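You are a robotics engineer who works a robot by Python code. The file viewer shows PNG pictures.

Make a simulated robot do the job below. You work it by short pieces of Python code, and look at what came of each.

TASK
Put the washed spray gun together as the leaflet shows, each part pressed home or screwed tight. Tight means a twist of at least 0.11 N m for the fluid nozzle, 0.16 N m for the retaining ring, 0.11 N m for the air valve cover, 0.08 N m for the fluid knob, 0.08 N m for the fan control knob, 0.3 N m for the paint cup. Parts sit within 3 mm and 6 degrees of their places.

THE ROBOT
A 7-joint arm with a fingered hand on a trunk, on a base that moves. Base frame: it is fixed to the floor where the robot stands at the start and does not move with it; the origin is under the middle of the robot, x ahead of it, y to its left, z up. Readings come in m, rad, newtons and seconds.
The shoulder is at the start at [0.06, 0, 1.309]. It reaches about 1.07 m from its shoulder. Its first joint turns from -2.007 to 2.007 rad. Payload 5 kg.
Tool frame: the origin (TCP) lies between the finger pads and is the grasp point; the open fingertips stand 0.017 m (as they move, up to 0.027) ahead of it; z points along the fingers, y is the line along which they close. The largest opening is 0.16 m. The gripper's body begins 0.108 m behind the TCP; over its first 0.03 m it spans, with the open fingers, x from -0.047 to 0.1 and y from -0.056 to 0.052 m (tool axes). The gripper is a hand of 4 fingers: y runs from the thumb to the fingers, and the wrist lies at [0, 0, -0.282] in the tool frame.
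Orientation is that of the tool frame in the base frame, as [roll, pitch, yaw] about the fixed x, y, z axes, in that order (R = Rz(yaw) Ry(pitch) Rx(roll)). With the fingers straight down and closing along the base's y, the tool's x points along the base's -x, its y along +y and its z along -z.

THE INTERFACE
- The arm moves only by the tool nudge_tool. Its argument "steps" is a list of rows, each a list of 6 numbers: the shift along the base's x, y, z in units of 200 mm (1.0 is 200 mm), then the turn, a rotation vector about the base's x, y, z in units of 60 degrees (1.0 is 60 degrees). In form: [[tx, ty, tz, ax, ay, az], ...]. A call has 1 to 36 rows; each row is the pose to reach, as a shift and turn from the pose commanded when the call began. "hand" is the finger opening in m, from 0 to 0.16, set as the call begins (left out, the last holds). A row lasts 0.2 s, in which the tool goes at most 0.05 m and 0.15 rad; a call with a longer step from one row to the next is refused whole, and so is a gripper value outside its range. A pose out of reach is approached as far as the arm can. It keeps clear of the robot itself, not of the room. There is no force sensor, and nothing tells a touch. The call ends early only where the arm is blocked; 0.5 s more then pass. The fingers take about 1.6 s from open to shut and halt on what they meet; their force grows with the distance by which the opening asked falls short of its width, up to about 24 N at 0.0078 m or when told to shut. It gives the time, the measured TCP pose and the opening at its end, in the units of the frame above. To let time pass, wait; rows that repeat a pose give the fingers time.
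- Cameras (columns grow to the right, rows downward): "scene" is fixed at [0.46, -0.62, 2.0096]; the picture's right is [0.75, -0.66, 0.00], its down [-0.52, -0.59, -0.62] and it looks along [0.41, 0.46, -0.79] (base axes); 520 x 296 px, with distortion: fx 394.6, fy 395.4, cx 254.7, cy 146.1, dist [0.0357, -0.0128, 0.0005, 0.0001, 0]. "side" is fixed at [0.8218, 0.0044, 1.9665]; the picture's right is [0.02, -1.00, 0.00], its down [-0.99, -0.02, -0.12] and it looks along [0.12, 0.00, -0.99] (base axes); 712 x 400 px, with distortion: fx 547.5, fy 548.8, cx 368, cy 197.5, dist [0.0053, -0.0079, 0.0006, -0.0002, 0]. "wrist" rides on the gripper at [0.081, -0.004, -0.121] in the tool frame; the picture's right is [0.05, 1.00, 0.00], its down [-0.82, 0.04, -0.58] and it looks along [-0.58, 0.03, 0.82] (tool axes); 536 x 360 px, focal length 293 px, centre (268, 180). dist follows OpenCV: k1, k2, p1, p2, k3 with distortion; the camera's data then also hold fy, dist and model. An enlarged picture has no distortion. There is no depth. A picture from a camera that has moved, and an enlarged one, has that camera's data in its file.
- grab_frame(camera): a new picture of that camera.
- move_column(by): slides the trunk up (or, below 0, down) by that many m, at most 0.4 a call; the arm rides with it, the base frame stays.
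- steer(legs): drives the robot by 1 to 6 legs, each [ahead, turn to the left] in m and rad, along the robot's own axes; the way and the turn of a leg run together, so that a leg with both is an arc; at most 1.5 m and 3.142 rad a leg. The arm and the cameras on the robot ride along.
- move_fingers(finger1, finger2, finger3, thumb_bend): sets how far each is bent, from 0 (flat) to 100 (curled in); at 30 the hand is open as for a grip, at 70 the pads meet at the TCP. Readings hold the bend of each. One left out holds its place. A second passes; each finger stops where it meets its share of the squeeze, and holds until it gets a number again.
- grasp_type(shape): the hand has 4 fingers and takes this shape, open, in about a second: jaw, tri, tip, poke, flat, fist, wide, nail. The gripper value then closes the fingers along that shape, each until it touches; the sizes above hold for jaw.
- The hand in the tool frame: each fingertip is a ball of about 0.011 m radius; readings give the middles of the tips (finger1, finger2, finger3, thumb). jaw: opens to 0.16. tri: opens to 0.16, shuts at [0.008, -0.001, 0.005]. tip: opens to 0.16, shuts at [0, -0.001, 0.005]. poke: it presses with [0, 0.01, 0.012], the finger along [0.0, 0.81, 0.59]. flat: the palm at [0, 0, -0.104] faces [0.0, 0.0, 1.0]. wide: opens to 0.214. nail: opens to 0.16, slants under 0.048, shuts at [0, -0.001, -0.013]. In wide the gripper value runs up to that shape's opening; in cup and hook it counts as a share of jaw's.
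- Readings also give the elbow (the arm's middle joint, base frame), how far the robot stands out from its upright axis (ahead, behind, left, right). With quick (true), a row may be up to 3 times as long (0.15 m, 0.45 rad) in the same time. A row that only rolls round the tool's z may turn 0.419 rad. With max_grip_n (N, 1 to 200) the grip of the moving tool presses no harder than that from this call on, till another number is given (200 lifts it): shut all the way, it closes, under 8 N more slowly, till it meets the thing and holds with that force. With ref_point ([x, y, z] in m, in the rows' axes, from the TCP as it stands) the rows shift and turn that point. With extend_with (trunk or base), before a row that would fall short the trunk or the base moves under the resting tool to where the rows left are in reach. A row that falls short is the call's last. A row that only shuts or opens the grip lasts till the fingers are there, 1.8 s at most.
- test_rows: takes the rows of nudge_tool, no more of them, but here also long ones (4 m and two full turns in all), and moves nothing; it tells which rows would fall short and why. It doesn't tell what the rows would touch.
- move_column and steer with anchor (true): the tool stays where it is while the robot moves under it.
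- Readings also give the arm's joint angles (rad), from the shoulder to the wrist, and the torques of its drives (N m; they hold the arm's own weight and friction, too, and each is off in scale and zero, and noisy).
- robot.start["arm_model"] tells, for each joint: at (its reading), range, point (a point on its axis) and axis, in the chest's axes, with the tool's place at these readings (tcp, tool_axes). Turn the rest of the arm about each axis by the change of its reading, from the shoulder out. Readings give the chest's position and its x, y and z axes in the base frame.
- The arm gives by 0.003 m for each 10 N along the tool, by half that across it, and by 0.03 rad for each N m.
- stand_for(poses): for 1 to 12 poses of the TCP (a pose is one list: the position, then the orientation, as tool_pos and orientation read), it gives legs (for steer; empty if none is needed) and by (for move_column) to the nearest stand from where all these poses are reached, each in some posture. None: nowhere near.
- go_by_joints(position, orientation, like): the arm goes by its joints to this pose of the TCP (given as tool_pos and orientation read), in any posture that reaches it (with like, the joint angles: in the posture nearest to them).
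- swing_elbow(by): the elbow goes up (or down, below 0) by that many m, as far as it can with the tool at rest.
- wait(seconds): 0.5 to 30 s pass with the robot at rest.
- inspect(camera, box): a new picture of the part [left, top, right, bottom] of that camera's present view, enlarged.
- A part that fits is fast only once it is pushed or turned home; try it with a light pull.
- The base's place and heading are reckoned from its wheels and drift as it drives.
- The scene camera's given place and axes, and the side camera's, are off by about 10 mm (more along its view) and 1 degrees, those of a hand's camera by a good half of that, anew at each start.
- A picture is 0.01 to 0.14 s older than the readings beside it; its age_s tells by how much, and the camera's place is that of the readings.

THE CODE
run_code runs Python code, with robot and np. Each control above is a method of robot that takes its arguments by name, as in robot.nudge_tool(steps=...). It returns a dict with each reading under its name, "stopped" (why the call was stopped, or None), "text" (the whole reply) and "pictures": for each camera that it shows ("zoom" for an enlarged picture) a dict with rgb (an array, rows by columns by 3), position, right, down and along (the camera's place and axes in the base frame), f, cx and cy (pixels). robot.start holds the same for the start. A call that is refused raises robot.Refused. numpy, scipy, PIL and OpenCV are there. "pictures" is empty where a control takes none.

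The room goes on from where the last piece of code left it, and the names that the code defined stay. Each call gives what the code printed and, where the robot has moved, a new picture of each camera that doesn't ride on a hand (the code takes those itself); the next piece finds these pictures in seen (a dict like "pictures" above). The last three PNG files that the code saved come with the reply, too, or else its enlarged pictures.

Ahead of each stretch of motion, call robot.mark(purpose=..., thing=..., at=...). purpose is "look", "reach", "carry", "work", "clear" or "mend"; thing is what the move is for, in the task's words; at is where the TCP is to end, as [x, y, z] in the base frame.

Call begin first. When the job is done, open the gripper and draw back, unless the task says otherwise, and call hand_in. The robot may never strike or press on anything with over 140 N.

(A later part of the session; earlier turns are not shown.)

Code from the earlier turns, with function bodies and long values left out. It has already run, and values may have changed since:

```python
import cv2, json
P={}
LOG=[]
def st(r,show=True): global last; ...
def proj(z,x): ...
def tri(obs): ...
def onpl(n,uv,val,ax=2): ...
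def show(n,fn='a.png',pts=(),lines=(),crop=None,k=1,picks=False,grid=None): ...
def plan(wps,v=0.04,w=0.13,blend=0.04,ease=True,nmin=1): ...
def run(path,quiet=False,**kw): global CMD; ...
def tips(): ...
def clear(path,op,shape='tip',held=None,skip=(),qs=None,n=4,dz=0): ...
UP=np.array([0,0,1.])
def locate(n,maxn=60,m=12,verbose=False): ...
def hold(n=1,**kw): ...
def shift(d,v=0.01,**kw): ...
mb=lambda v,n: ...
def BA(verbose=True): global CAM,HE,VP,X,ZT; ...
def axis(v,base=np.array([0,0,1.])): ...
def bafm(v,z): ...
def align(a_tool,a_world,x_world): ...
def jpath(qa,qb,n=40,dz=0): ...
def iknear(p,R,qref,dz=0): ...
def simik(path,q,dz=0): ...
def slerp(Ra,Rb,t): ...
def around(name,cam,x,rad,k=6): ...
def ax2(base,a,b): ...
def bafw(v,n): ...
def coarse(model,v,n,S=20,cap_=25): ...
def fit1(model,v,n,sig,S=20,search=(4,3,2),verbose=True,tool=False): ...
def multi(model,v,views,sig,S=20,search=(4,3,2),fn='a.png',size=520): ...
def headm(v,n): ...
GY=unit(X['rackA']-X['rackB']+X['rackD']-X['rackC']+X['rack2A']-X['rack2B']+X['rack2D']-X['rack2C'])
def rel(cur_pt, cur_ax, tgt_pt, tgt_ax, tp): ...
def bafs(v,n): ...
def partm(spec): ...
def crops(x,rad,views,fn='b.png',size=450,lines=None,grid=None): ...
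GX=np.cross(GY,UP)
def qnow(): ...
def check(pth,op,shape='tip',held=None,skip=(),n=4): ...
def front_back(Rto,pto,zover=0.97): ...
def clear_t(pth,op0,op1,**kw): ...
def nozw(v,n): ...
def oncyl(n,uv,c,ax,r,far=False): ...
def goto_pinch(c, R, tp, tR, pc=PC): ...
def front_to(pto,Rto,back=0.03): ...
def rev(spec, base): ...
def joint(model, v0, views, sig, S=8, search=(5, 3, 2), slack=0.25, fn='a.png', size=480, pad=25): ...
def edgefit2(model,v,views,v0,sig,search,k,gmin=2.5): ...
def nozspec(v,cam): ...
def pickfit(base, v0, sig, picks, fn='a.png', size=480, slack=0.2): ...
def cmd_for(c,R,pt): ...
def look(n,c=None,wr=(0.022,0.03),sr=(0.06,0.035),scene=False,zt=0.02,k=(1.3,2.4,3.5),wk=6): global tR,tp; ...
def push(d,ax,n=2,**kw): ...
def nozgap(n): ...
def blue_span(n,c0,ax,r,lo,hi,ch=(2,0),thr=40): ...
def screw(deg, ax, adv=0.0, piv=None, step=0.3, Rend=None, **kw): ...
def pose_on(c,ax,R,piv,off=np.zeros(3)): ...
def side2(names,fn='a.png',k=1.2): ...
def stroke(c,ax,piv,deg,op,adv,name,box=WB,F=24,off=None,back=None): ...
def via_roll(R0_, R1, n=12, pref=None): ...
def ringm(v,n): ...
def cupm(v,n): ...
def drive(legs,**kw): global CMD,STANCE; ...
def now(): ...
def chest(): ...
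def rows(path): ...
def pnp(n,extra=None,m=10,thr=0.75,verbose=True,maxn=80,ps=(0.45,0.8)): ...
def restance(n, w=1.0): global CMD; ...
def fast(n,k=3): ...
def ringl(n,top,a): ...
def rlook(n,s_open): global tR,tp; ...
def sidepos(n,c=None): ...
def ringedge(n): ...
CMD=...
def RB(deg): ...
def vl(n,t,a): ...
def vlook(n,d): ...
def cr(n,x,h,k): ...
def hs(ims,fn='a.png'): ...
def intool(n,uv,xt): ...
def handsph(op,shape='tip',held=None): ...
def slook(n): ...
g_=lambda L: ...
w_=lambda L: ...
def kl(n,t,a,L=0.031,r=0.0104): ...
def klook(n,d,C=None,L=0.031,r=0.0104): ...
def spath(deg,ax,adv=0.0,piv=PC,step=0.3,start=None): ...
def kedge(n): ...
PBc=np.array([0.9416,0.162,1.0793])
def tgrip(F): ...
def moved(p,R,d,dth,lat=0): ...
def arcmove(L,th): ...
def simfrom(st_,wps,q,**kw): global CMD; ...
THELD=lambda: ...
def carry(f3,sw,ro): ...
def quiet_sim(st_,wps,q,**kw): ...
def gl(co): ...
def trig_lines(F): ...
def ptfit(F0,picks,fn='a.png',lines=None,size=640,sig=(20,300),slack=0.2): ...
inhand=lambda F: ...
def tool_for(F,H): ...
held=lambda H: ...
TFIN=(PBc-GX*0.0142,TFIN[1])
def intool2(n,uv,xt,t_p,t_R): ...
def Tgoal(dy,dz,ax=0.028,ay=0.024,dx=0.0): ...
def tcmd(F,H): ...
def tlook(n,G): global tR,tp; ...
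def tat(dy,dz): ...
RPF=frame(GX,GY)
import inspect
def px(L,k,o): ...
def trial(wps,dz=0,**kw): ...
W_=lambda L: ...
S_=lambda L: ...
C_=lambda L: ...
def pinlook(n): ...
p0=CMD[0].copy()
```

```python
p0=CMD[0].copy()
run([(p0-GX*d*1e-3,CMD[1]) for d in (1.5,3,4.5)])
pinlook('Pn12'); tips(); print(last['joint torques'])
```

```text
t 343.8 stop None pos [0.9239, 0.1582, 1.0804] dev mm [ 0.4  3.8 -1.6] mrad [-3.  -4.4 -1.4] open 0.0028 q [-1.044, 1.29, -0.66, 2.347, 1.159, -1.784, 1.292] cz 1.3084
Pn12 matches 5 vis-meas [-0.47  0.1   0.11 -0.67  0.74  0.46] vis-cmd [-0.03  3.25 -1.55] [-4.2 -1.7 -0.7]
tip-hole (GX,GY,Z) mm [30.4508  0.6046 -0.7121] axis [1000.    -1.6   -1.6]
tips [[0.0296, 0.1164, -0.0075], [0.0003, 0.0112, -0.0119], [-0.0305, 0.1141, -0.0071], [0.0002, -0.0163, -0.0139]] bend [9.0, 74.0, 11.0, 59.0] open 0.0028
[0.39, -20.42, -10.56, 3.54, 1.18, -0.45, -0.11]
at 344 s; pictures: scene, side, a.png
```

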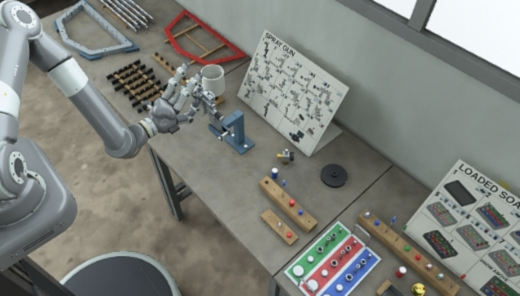

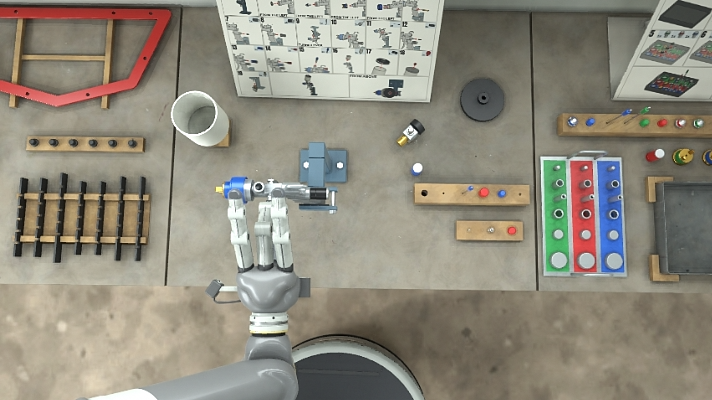

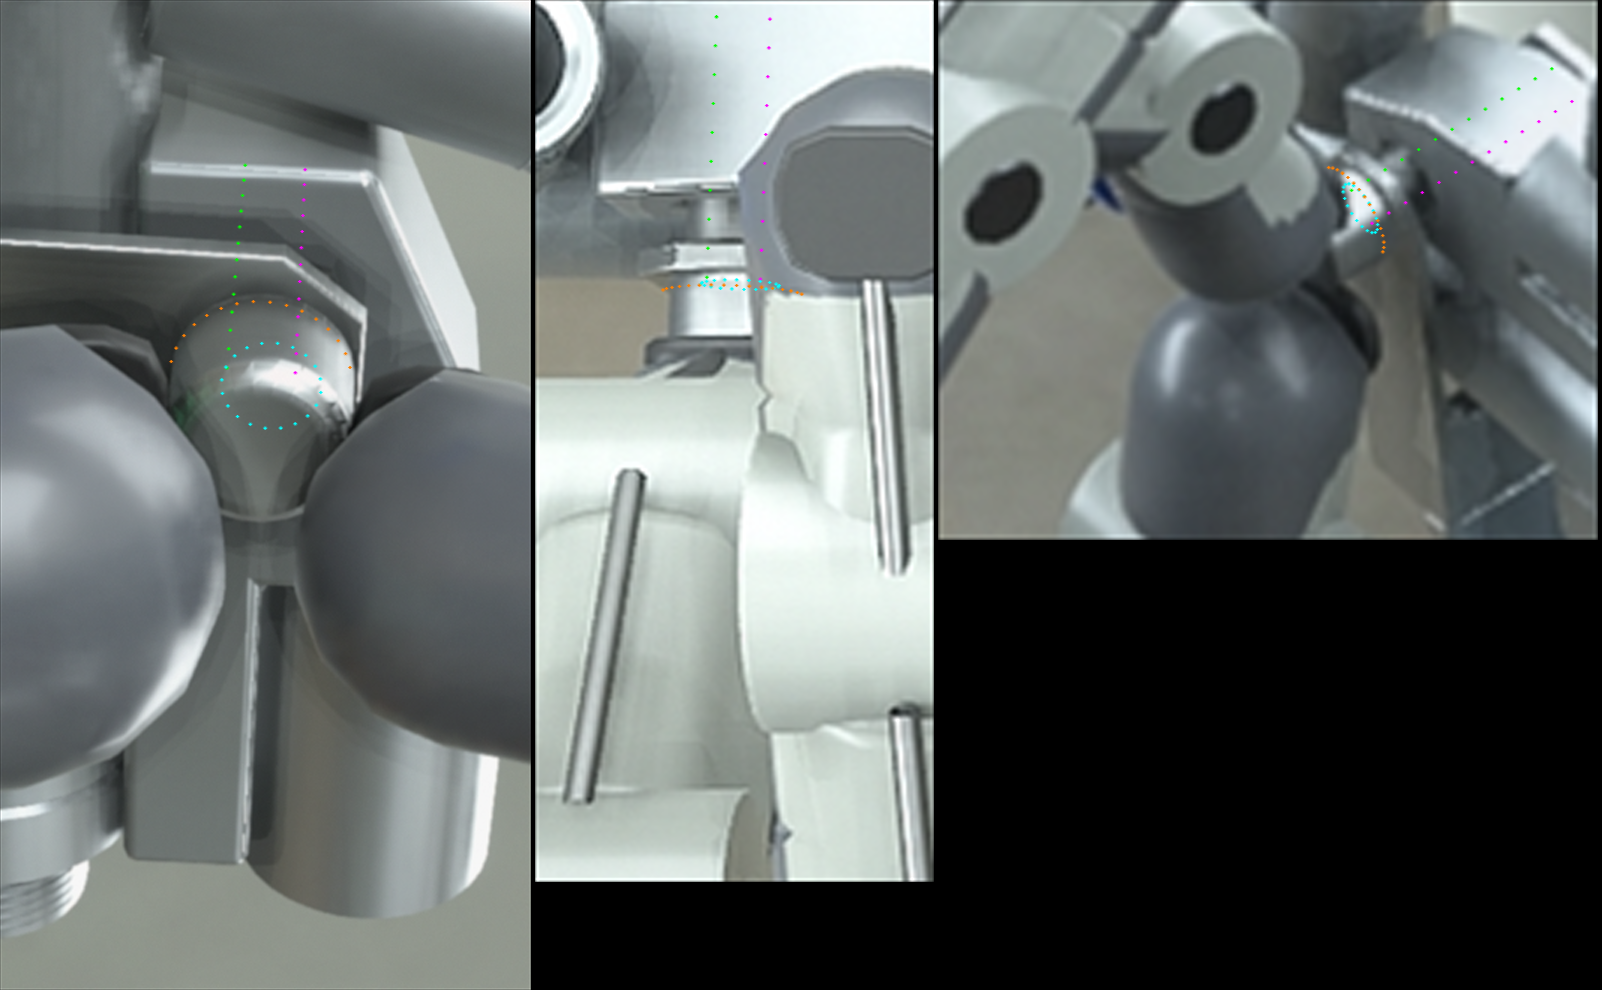

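```python
robot.mark(purpose='clear',thing='trigger pin',at=[0.885,0.155,1.081])
p0=CMD[0].copy()
run([(p0-GX*d*1e-3,CMD[1]) for d in (1,6,16,28,36)],hand=0.022,max_grip_n=22)
fast('Pn13'); tp,tR=pnp('Pn13')
cT=PBc+np.array([0,-0.005,-0.04])
around('Pn13z','wrist',cT,(0.065,0.04),4); around('Pn13s','side',cT,(0.05,0.035)); around('Pn13c','scene',cT,(0.05,0.07))
show('Pn13z','a.png',k=1.3,grid=50); hs([show('T11s',None,k=2.2),show('Pn13s',None,k=2.2)],'b.png'); hs([show('T11c',None,k=3),show('Pn13c',None,k=3)],'c.png')
```

```text
t 345.3 stop None pos [0.8866, 0.1558, 1.0811] dev mm [-0.8  1.5 -0.9] mrad [-3.  -2.4 -1.4] open 0.0221 q [-1.093, 1.304, -0.627, 2.429, 1.253, -1.854, 1.363] cz 1.3084
Pn13 matches 8 vis-meas [-0.18  0.74 -0.18  0.47  0.27  0.75] vis-cmd [-1.43  2.26 -1.14] [-4.  -1.5 -0.3]
at 345 s; pictures: scene, side, a.png, b.png, c.png
```

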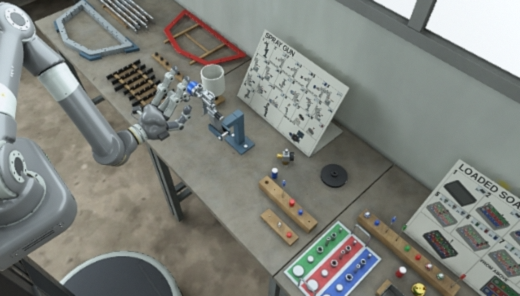

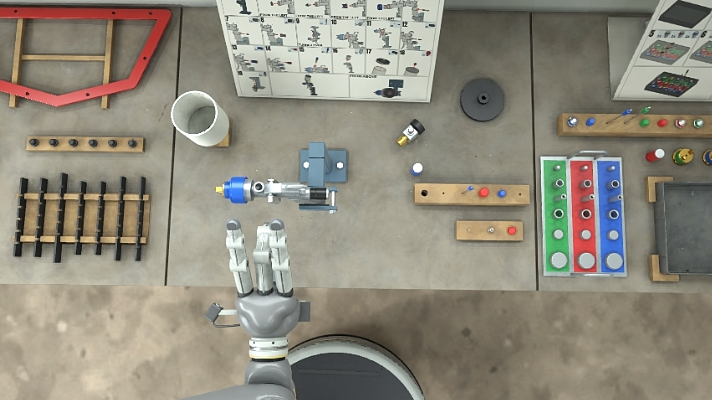

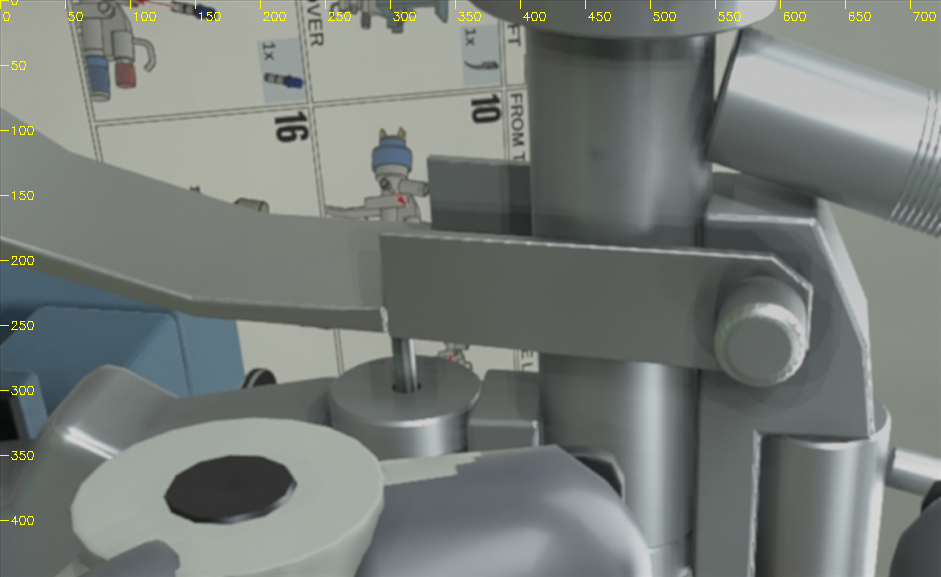

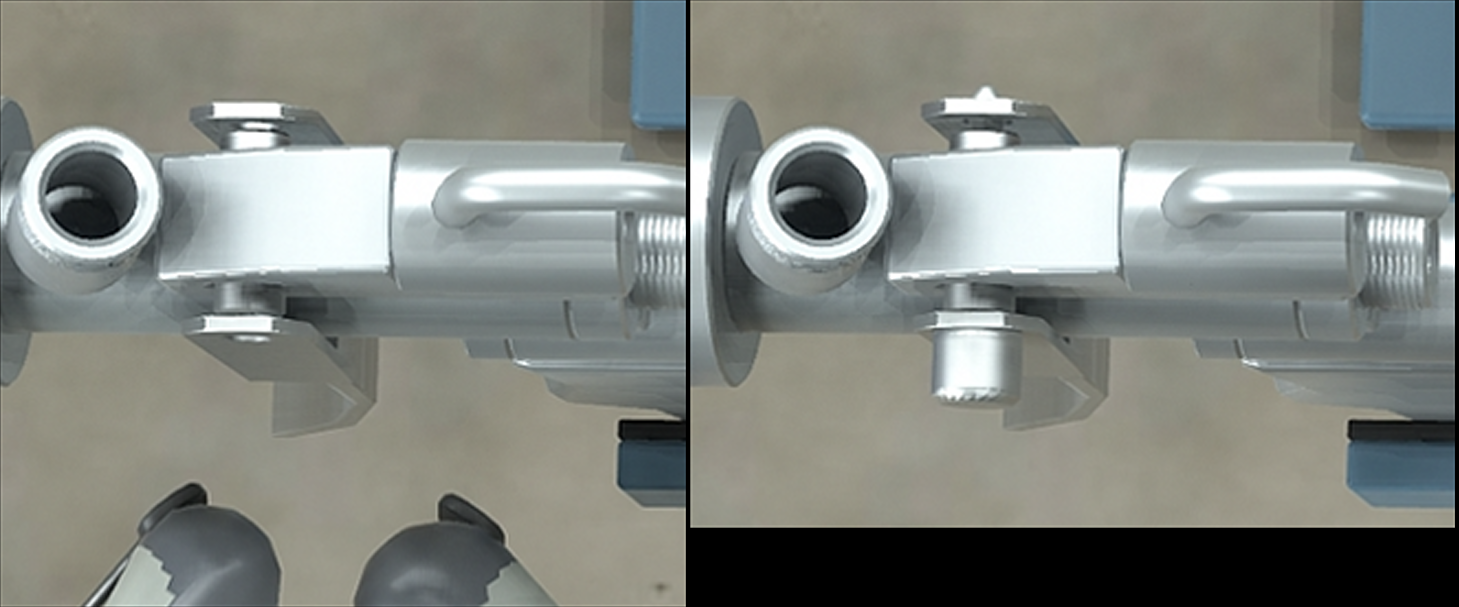

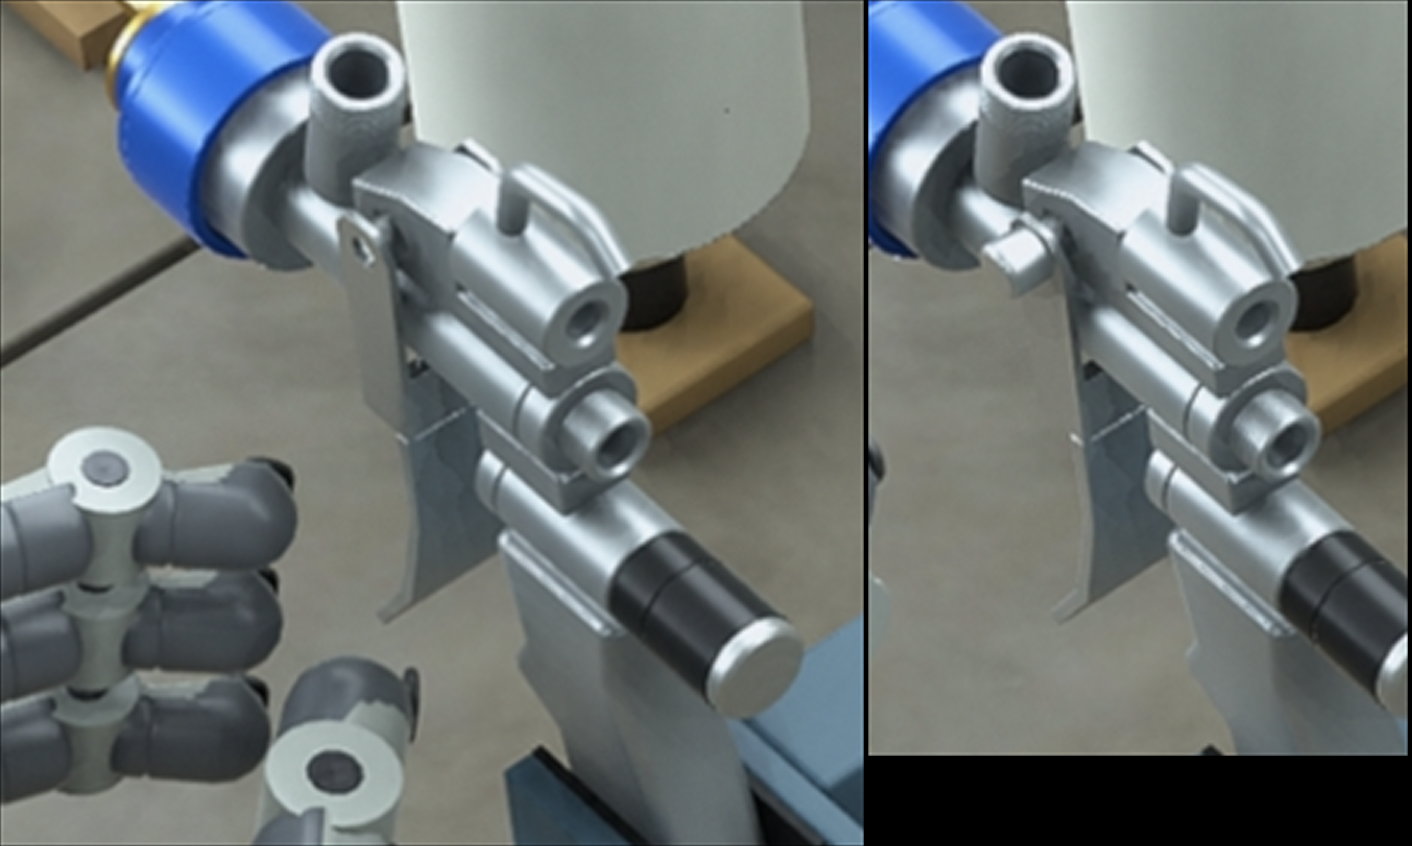

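```python
print(type(LOG),len(LOG))
for e in LOG[-34:-14]:
    try: print({k:e[k] for k in ('clock','tool_pos','opening','joint torques')})
    except Exception as ex: print(str(e)[:300])
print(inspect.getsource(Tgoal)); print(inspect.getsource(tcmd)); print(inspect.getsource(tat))
def align_diff(a,b,c,rad,k=6):
    ims=[]
    for n in(a,b):
        uv=proj(n,c); r=rad; ims.append(show(n,None,crop=(uv[0]-r[0],uv[1]-r[1],uv[0]+r[0],uv[1]+r[1]),k=k))
    h=min(i.shape[0] for i in ims); w=min(i.shape[1] for i in ims); A_,B_=[i[:h,:w].astype(float).mean(2) for i in ims]
    return np.dstack([A_,B_,B_]).astype(np.uint8)
hs([align_diff('T11s','Pn13s',PBc+[0,-0.005,-0.02],(70,95),4.5),align_diff('T11c','Pn13c',PBc+[0,0,-0.05],(55,105),4.5)],'a.png')
```

```text
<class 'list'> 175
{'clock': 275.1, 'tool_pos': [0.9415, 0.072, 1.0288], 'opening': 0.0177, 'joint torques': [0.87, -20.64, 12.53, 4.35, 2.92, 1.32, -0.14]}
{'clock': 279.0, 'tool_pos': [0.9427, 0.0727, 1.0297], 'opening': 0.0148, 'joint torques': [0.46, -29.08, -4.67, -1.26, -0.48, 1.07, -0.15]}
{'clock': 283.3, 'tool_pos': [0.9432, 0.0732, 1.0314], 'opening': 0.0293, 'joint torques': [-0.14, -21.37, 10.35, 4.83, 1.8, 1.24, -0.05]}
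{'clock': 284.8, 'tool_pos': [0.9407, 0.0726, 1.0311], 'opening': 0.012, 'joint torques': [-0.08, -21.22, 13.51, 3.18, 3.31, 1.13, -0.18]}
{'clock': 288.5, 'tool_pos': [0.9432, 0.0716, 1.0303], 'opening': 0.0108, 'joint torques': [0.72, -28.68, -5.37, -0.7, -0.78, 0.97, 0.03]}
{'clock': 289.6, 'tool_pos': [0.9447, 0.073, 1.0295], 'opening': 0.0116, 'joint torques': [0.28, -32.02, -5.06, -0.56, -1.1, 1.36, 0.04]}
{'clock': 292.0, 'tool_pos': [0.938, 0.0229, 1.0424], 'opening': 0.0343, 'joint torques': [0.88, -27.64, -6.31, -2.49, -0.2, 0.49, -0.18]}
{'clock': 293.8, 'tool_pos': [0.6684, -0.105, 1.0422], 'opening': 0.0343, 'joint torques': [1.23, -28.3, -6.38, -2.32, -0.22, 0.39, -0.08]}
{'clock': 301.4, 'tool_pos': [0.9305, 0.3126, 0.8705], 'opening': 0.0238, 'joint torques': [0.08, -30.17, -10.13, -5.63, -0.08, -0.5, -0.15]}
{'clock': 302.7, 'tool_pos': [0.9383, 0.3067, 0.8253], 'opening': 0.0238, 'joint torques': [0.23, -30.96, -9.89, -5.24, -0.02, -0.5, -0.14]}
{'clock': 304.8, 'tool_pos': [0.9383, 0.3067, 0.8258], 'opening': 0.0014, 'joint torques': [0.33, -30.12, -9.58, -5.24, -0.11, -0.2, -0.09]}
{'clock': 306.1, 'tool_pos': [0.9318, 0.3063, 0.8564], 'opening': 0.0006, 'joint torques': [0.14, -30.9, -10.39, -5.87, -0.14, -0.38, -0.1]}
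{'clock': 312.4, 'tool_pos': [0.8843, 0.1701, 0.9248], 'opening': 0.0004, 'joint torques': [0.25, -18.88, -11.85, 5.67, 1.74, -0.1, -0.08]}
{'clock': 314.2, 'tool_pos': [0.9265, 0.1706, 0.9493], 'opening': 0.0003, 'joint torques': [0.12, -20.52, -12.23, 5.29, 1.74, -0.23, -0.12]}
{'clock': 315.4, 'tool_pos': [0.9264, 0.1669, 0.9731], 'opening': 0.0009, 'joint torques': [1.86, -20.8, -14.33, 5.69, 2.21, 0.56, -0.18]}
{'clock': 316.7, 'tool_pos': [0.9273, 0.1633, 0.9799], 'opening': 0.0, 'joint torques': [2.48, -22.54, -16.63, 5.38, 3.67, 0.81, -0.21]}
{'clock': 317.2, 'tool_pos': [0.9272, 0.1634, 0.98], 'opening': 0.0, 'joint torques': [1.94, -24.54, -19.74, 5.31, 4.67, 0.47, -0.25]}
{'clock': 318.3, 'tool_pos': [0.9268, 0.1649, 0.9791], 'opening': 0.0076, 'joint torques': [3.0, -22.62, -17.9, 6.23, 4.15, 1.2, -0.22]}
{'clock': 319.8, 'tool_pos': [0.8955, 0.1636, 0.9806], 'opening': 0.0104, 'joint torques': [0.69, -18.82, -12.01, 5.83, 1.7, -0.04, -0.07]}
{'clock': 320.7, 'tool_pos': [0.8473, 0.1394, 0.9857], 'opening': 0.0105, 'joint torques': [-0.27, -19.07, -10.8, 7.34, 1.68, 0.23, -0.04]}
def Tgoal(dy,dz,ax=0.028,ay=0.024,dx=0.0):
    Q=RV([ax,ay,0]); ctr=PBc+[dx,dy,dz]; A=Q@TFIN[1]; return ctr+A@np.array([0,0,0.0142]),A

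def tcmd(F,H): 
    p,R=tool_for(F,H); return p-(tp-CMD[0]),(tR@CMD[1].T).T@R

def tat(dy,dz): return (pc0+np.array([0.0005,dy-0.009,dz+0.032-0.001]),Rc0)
at 345 s; pictures: a.png
```

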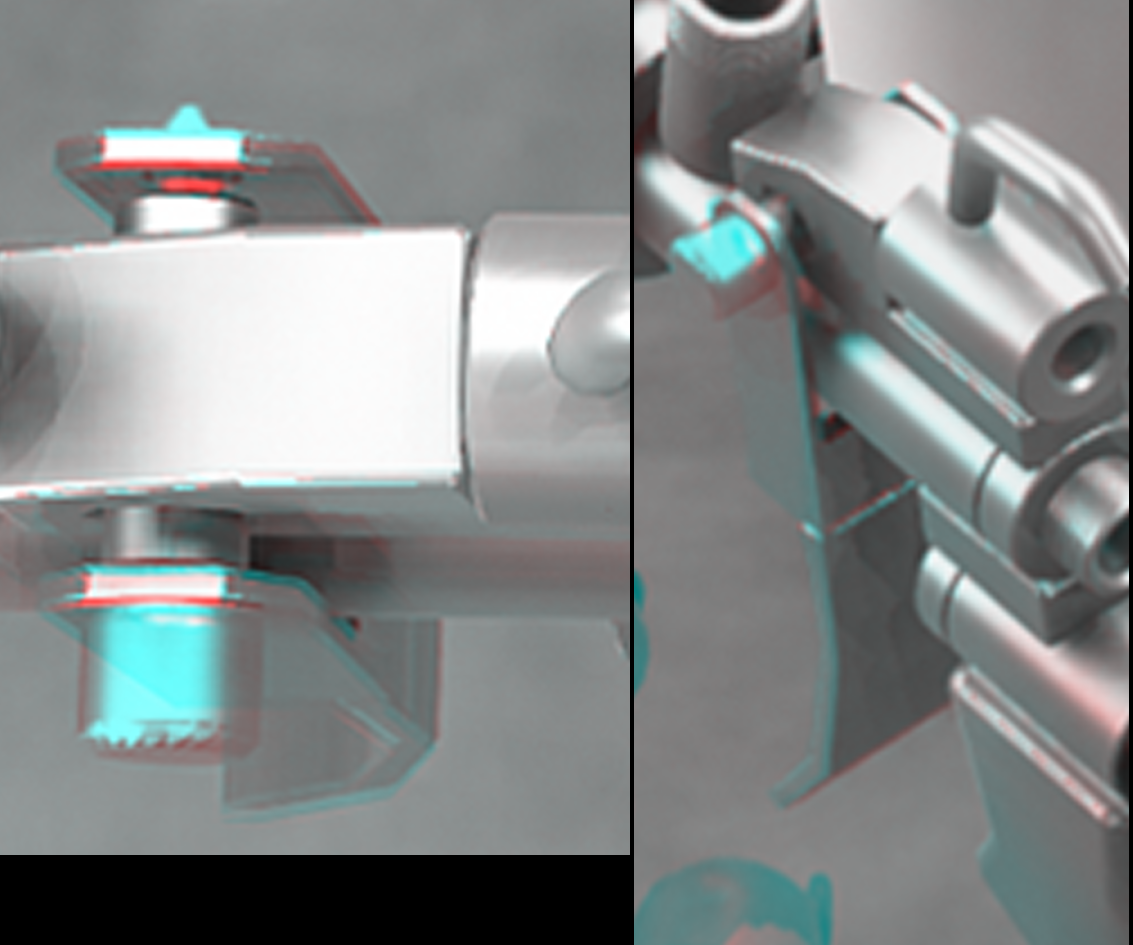

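```python
print(TFIN)
G=(TFIN[0]+np.array([0.0005,0,-0.001]),TFIN[1]); ls=trig_lines(G); print(ls[2][-1],ls[3][-1])
around('Pn13t','wrist',PBc+[0,0,-0.09],(0.04,0.03),4)
hs([show('Pn13t',None,k=1.6,lines=ls),show('Pn13c',None,k=3,lines=ls),show('Pn13s',None,k=2,lines=ls)],'a.png')
S,N=handsph(0.16,'tip'); print(S[[i for i,n in enumerate(N) if n=='thumb']].round(4))
```

```text
(array([0.9274, 0.1619, 1.0793]), array([[-0.    , -0.0067, -1.    ],
       [-0.    ,  1.    , -0.0067],
       [-1.    ,  0.    ,  0.    ]]))
[0.9278 0.1726 0.9653] [0.9564 0.1728 0.9653]
[[ 0.     -0.038  -0.113   0.016 ]
 [ 0.     -0.052  -0.0948  0.0157]
 [ 0.     -0.0665 -0.0762  0.0153]
 [ 0.     -0.0806 -0.058   0.015 ]
 [ 0.     -0.0806 -0.058   0.015 ]
 [ 0.     -0.0853 -0.0458  0.0143]
 [ 0.     -0.0902 -0.0332  0.0137]
 [ 0.     -0.095  -0.021   0.013 ]
 [ 0.     -0.095  -0.021   0.013 ]
 [ 0.     -0.094  -0.0123  0.0123]
 [ 0.     -0.093  -0.0032  0.0117]
 [ 0.     -0.092   0.0055  0.011 ]]
at 345 s; pictures: a.png
```

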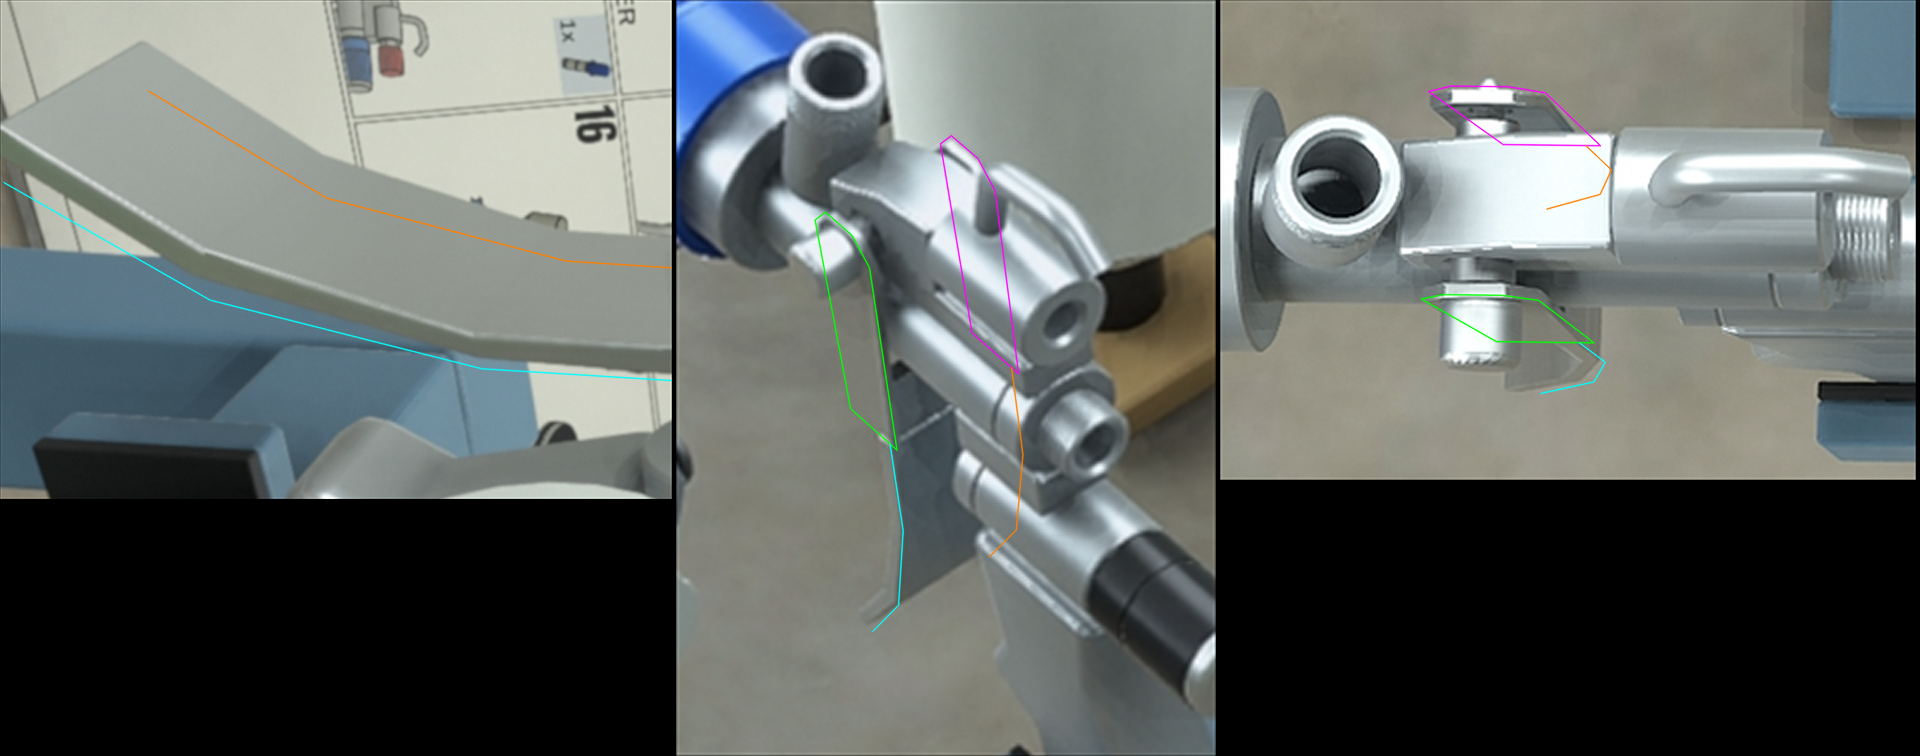

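```python
bt,e_=tri([('Pn13t',(0/1.6,130/1.6)),('Pn13c',((860-676)/3,611/3)),('Pn13s',((1505-1220)/2,388/2))]); print(bt,e_)
print('far corner',onpl('Pn13t',(142/1.6,42/1.6),0.9564,0))
thumbT=np.array([0,-0.093,0.004])
BT=np.array([0.9405,bt[1]-0.001,bt[2]-0.001])
under=BT-UP*(0.012+0.006)-RPF@thumbT; print(under)
off=tp-CMD[0]
wps=[(np.array([0.885,under[1]-0.005,under[2]+0.002])-off,RPF),(under-off,RPF)]
pth=plan(wps,v=0.025,blend=0.015); check(pth,0.16,'tip',n=6)
print(clear([CMD],0.16,'tip'),clear([CMD],0.03,'tip'))
```

```text
[0.9285 0.1777 0.9662] [0.14 0.28 0.23]
far corner [0.9564 0.1781 0.966 ]
[0.9365 0.1766 1.0402]
6 every row is in reach ik 0.0 minmargin [0.87 1.33 1.95 0.16 1.54 1.01 1.64] qend [-1.02  1.36 -0.59  2.22  1.22 -1.75  1.22]
   [('trig_in2', 'thumb', 3, 5), ('cupport', 'f2', 5, 17), ('fanb', 'f2', 5, 27), ('hook', 'f3', 5, 27), ('clamp', 'thumb', 3, 30), ('trig_in', 'thumb', 0, 34)]
[('trig_in2', 'thumb', 0, 24), ('trig_in', 'thumb', 0, 29), ('clamp', 'thumb', 0, 32), ('handle2', 'thumb', 0, 33)] [('trig_in', 'thumb', 0, 23), ('barrel', 'thumb', 0, 27), ('fanb', 'f2', 0, 31), ('cupport', 'f2', 0, 34)]
at 345 s; pictures: scene, side
```

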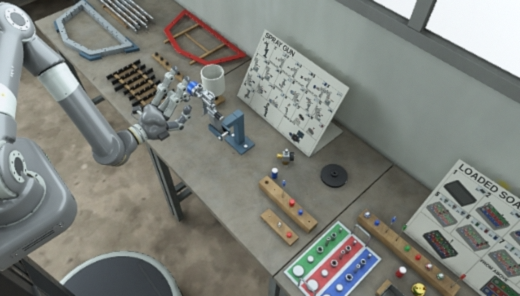

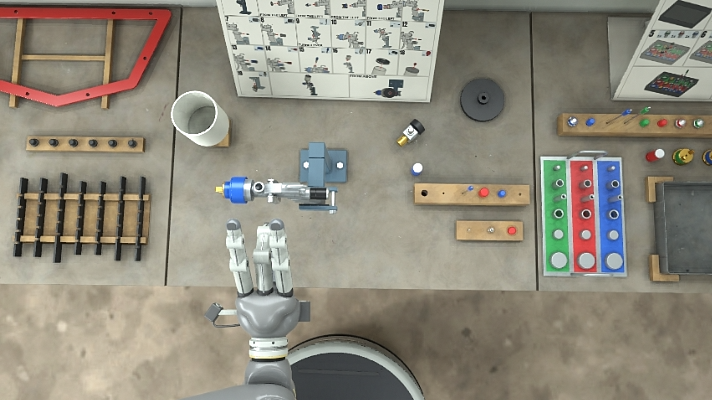

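```python
robot.mark(purpose='mend',thing='trigger',at=[0.9365,0.1766,1.048])
st(robot.grasp_type(shape='tip'),False); tips()
under=under-UP*0.001
pth=plan([(np.array([0.885,under[1]-0.005,under[2]])-off,RPF),(under-off,RPF)],v=0.025,blend=0.015)
run(pth)
def triglook(n):
    global tp,tR
    fast(n); tp,tR=pnp(n)
    around(n+'z','wrist',PBc-GX*0.014,(0.016,0.016),6); around(n+'t','wrist',bt,(0.025,0.03),4); around(n+'s','side',PBc,(0.03,0.03)); around(n+'c','scene',PBc+[0,0,-0.06],(0.045,0.085))
    hs([show(n+'z',None,k=1.5,grid=50),show(n+'t',None,k=1.3),show(n+'c',None,k=2.6)],'a.png')
    import os; os.remove('z.png')
    print('thumb',tp+tR@np.array(last['fingertips'][3]),'tq',last['joint torques'])
triglook('Tr1')
```

```text
tips [[0.0295, 0.1253, -0.0159], [0.0004, 0.0867, 0.0062], [-0.0299, 0.1249, -0.0155], [-0.0005, -0.0895, 0.0047]] bend [2.0, 32.0, 1.0, 31.0] open 0.1586
t 347.9 stop None pos [0.9362, 0.1734, 1.0384] dev mm [-1.9  2.3 -1.9] mrad [ 2.  -1.8  0.4] open 0.1593 q [-1.03, 1.374, -0.592, 2.224, 1.239, -1.747, 1.229] cz 1.3084
Tr1 matches 9 vis-meas [-0.3   0.61 -0.15  0.28  0.14  0.32] vis-cmd [-2.89  2.3  -2.2 ] [ 1.6 -1.5  1.1]
thumb [0.9394 0.177  0.945 ] tq [0.81, -21.39, -11.29, 2.21, 1.13, -0.57, -0.13]
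at 348 s; pictures: scene, side, a.png
```

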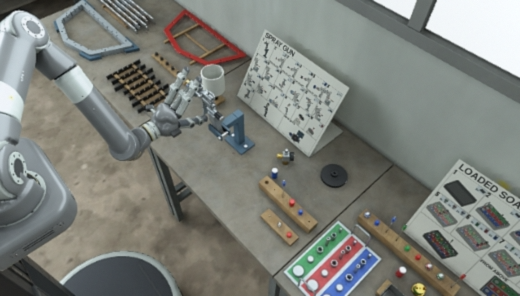

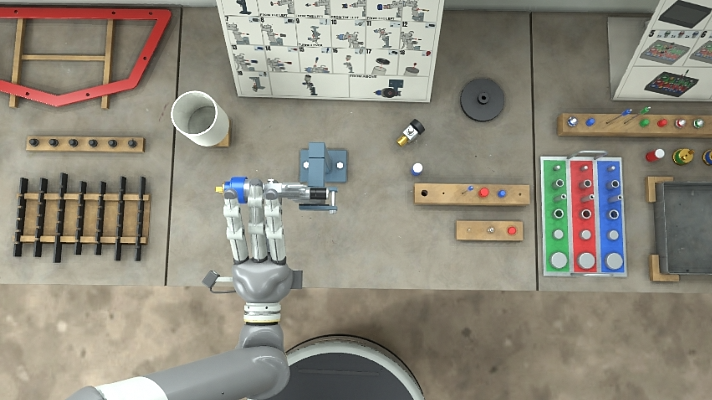

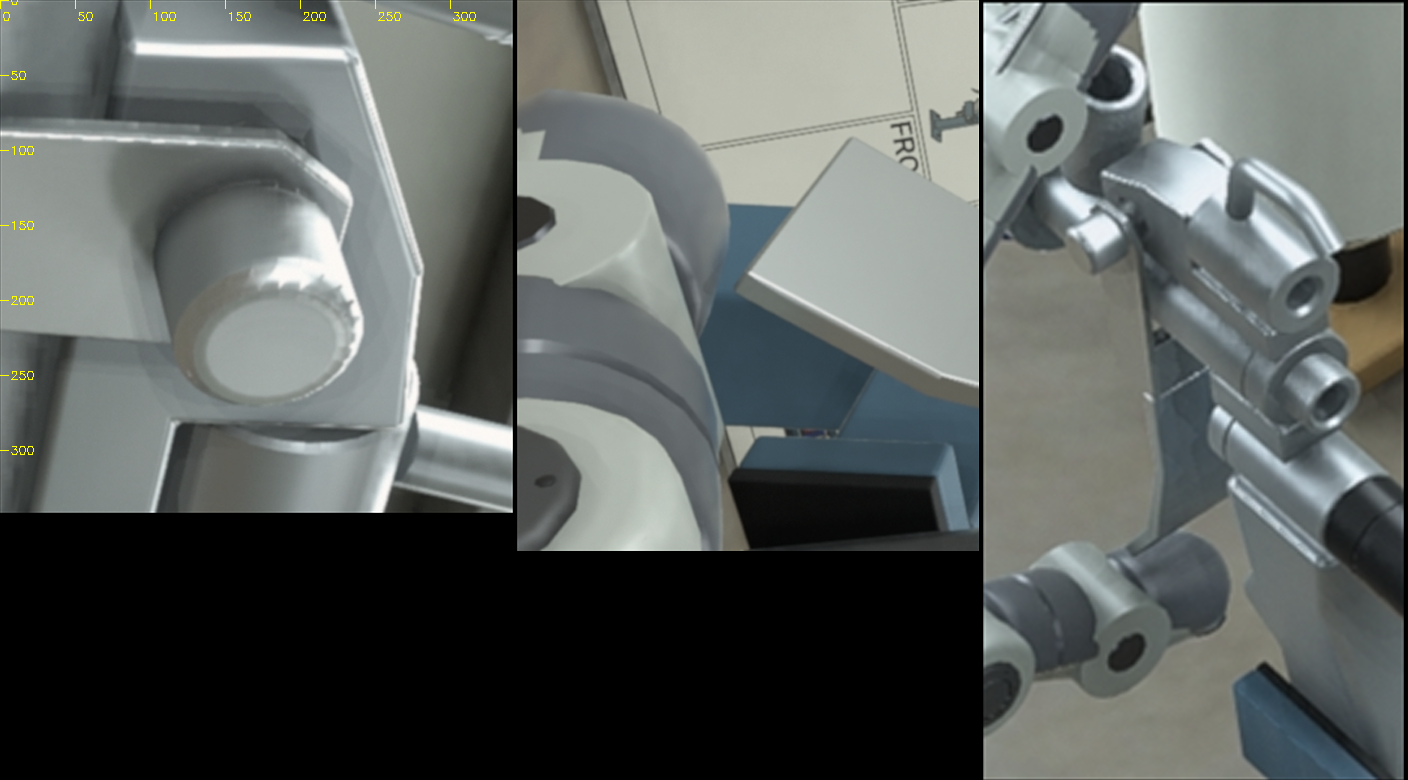

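```python
p0=CMD[0].copy()
run([(p0+UP*d*1e-3,CMD[1]) for d in (3,6,8,10,11.5)])
triglook('Tr2'); tips()
```

```text
t 349.4 stop None pos [0.936, 0.1734, 1.0486] dev mm [-2.1  2.3 -3.2] mrad [1.  1.2 3.4] open 0.1596 q [-1.035, 1.346, -0.602, 2.244, 1.216, -1.738, 1.223] cz 1.3083
Tr2 matches 8 vis-meas [-0.18  0.58 -0.37  0.65  0.31  0.12] vis-cmd [-2.35  3.03 -3.79] [1.4 2.5 3.3]
thumb [0.9378 0.1777 0.95  ] tq [0.8, -25.01, -15.3, 1.47, 2.63, -1.18, -0.11]
tips [[0.0295, 0.1253, -0.0159], [0.0, 0.0913, 0.0058], [-0.0299, 0.1249, -0.0155], [0.0001, -0.098, 0.0025]] bend [2.0, 30.0, 1.0, 27.0] open 0.1596
at 349 s; pictures: scene, side, a.png
```

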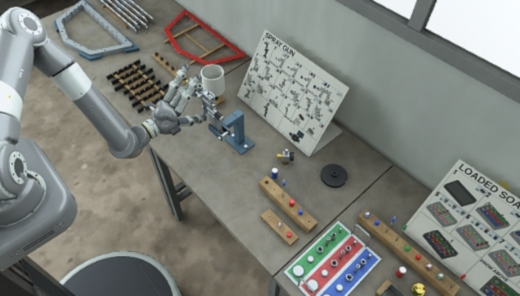

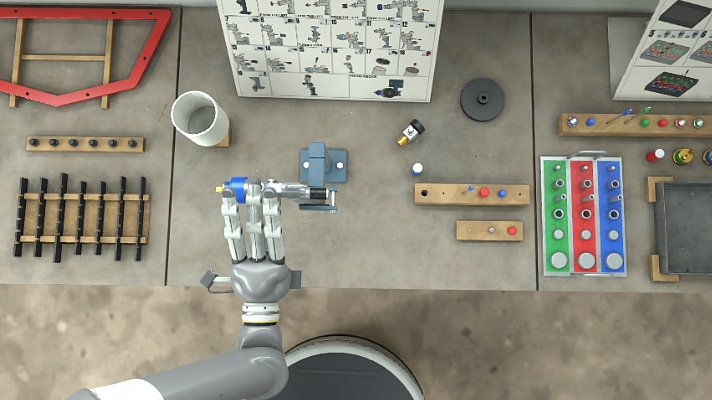

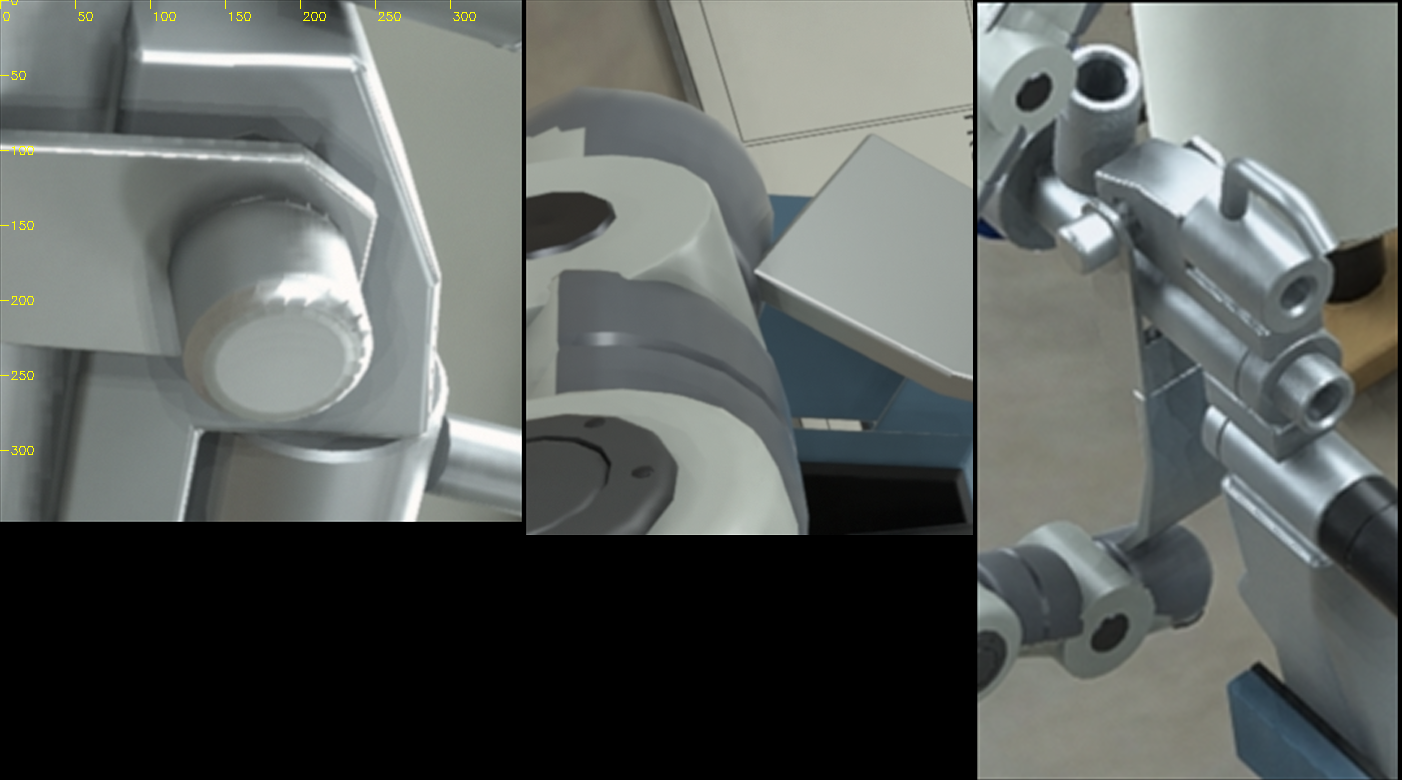

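```python
def rect(n,x,c=(0.162,1.0793),half=0.014,k=20):
    # view warped onto the plane X=x ; right=+z, down=-y
    N_=int(2*half*1000*k); zz=c[1]+(np.arange(N_)+0.5-N_/2)/k/1000; yy=c[0]-(np.arange(N_)+0.5-N_/2)/k/1000
    Y_,Z_=np.meshgrid(yy,zz,indexing='ij'); pts=np.c_[np.full(Y_.size,x),Y_.ravel(),Z_.ravel()]
    uv=proj(n,pts)/P[n]['s']-0.5
    im=cv2.remap(P[n]['rgb'],uv[:,0].reshape(N_,N_).astype(np.float32),uv[:,1].reshape(N_,N_).astype(np.float32),cv2.INTER_CUBIC)
    for d in range(-12,13,2):
        u=int(N_/2+d*k); cv2.line(im,(u,0),(u,10),(255,255,0),1); cv2.line(im,(0,u),(10,u),(255,255,0),1); cv2.putText(im,str(d),(u-6,22),0,0.35,(255,255,0),1)
    for d in(7,):
        u=int(N_/2+d*k); cv2.line(im,(u,N_//2-100),(u,N_//2+100),(255,0,255),1)
    cv2.circle(im,(N_//2,N_//2),int(5.45*k),(0,255,0),1,cv2.LINE_AA)
    return im
hs([rect(n,0.9273,k=16) for n in('Pn7z','Pn13z','Tr1z','Tr2z')],'a.png')
```

```text
at 349 s; pictures: a.png
```

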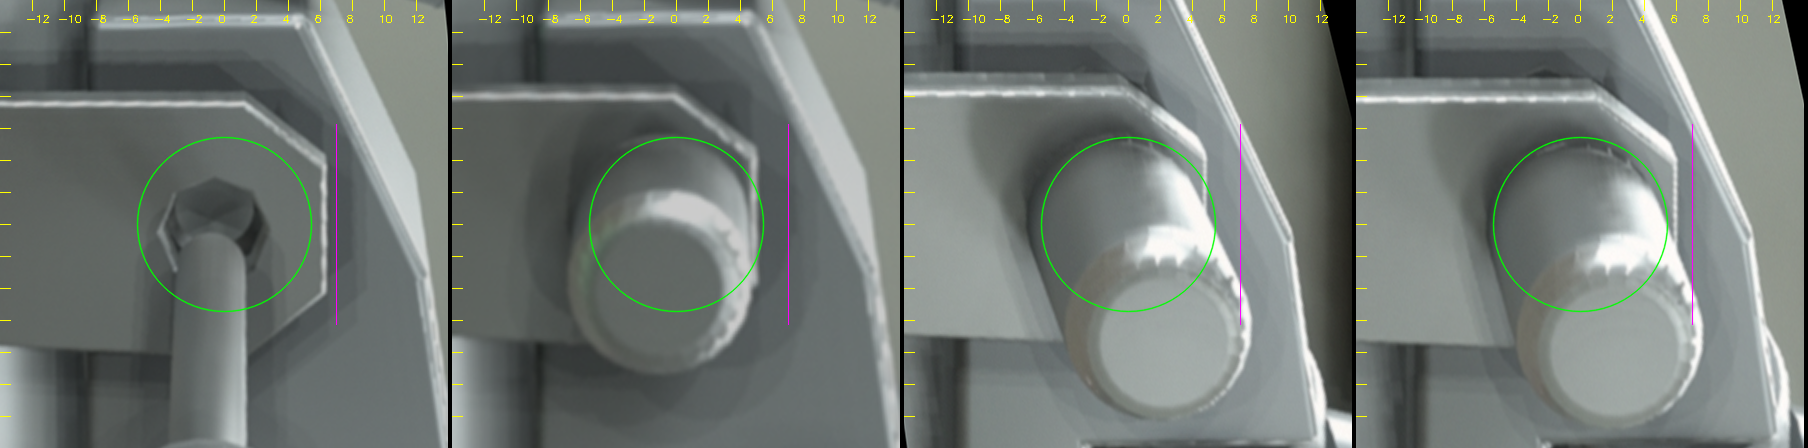

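```python
robot.mark(purpose='clear',thing='trigger',at=[0.87,0.17,1.04])
p0=CMD[0].copy()
run([(p0-UP*d*1e-3,CMD[1]) for d in (4,9,11.5)])
triglook('Tr3'); tips()
hs([rect(n,0.9273,k=16) for n in('Pn7z','Tr1z','Tr2z','Tr3z')],'b.png')
hs([show(n,None,k=3) for n in('Tr1s','Tr3s')],'c.png')
```

```text
t 350.5 stop None pos [0.9344, 0.1735, 1.0387] dev mm [-3.7  2.4 -1.6] mrad [3.  2.2 0.4] open 0.1596 q [-1.03, 1.367, -0.592, 2.227, 1.229, -1.74, 1.225] cz 1.3084
Tr3 matches 9 vis-meas [ 0.23  0.86 -0.34  0.86  0.05  0.63] vis-cmd [-3.61  3.14 -1.59] [2.4 2.7 1.4]
thumb [0.94   0.1784 0.9501] tq [0.86, -24.38, -14.34, 1.73, 1.97, -0.8, -0.18]
tips [[0.0295, 0.1253, -0.0159], [0.0, 0.0913, 0.0058], [-0.0299, 0.1249, -0.0155], [0.0006, -0.0886, 0.0059]] bend [2.0, 30.0, 1.0, 30.0] open 0.1596
at 350 s; pictures: scene, side, a.png, b.png, c.png
```

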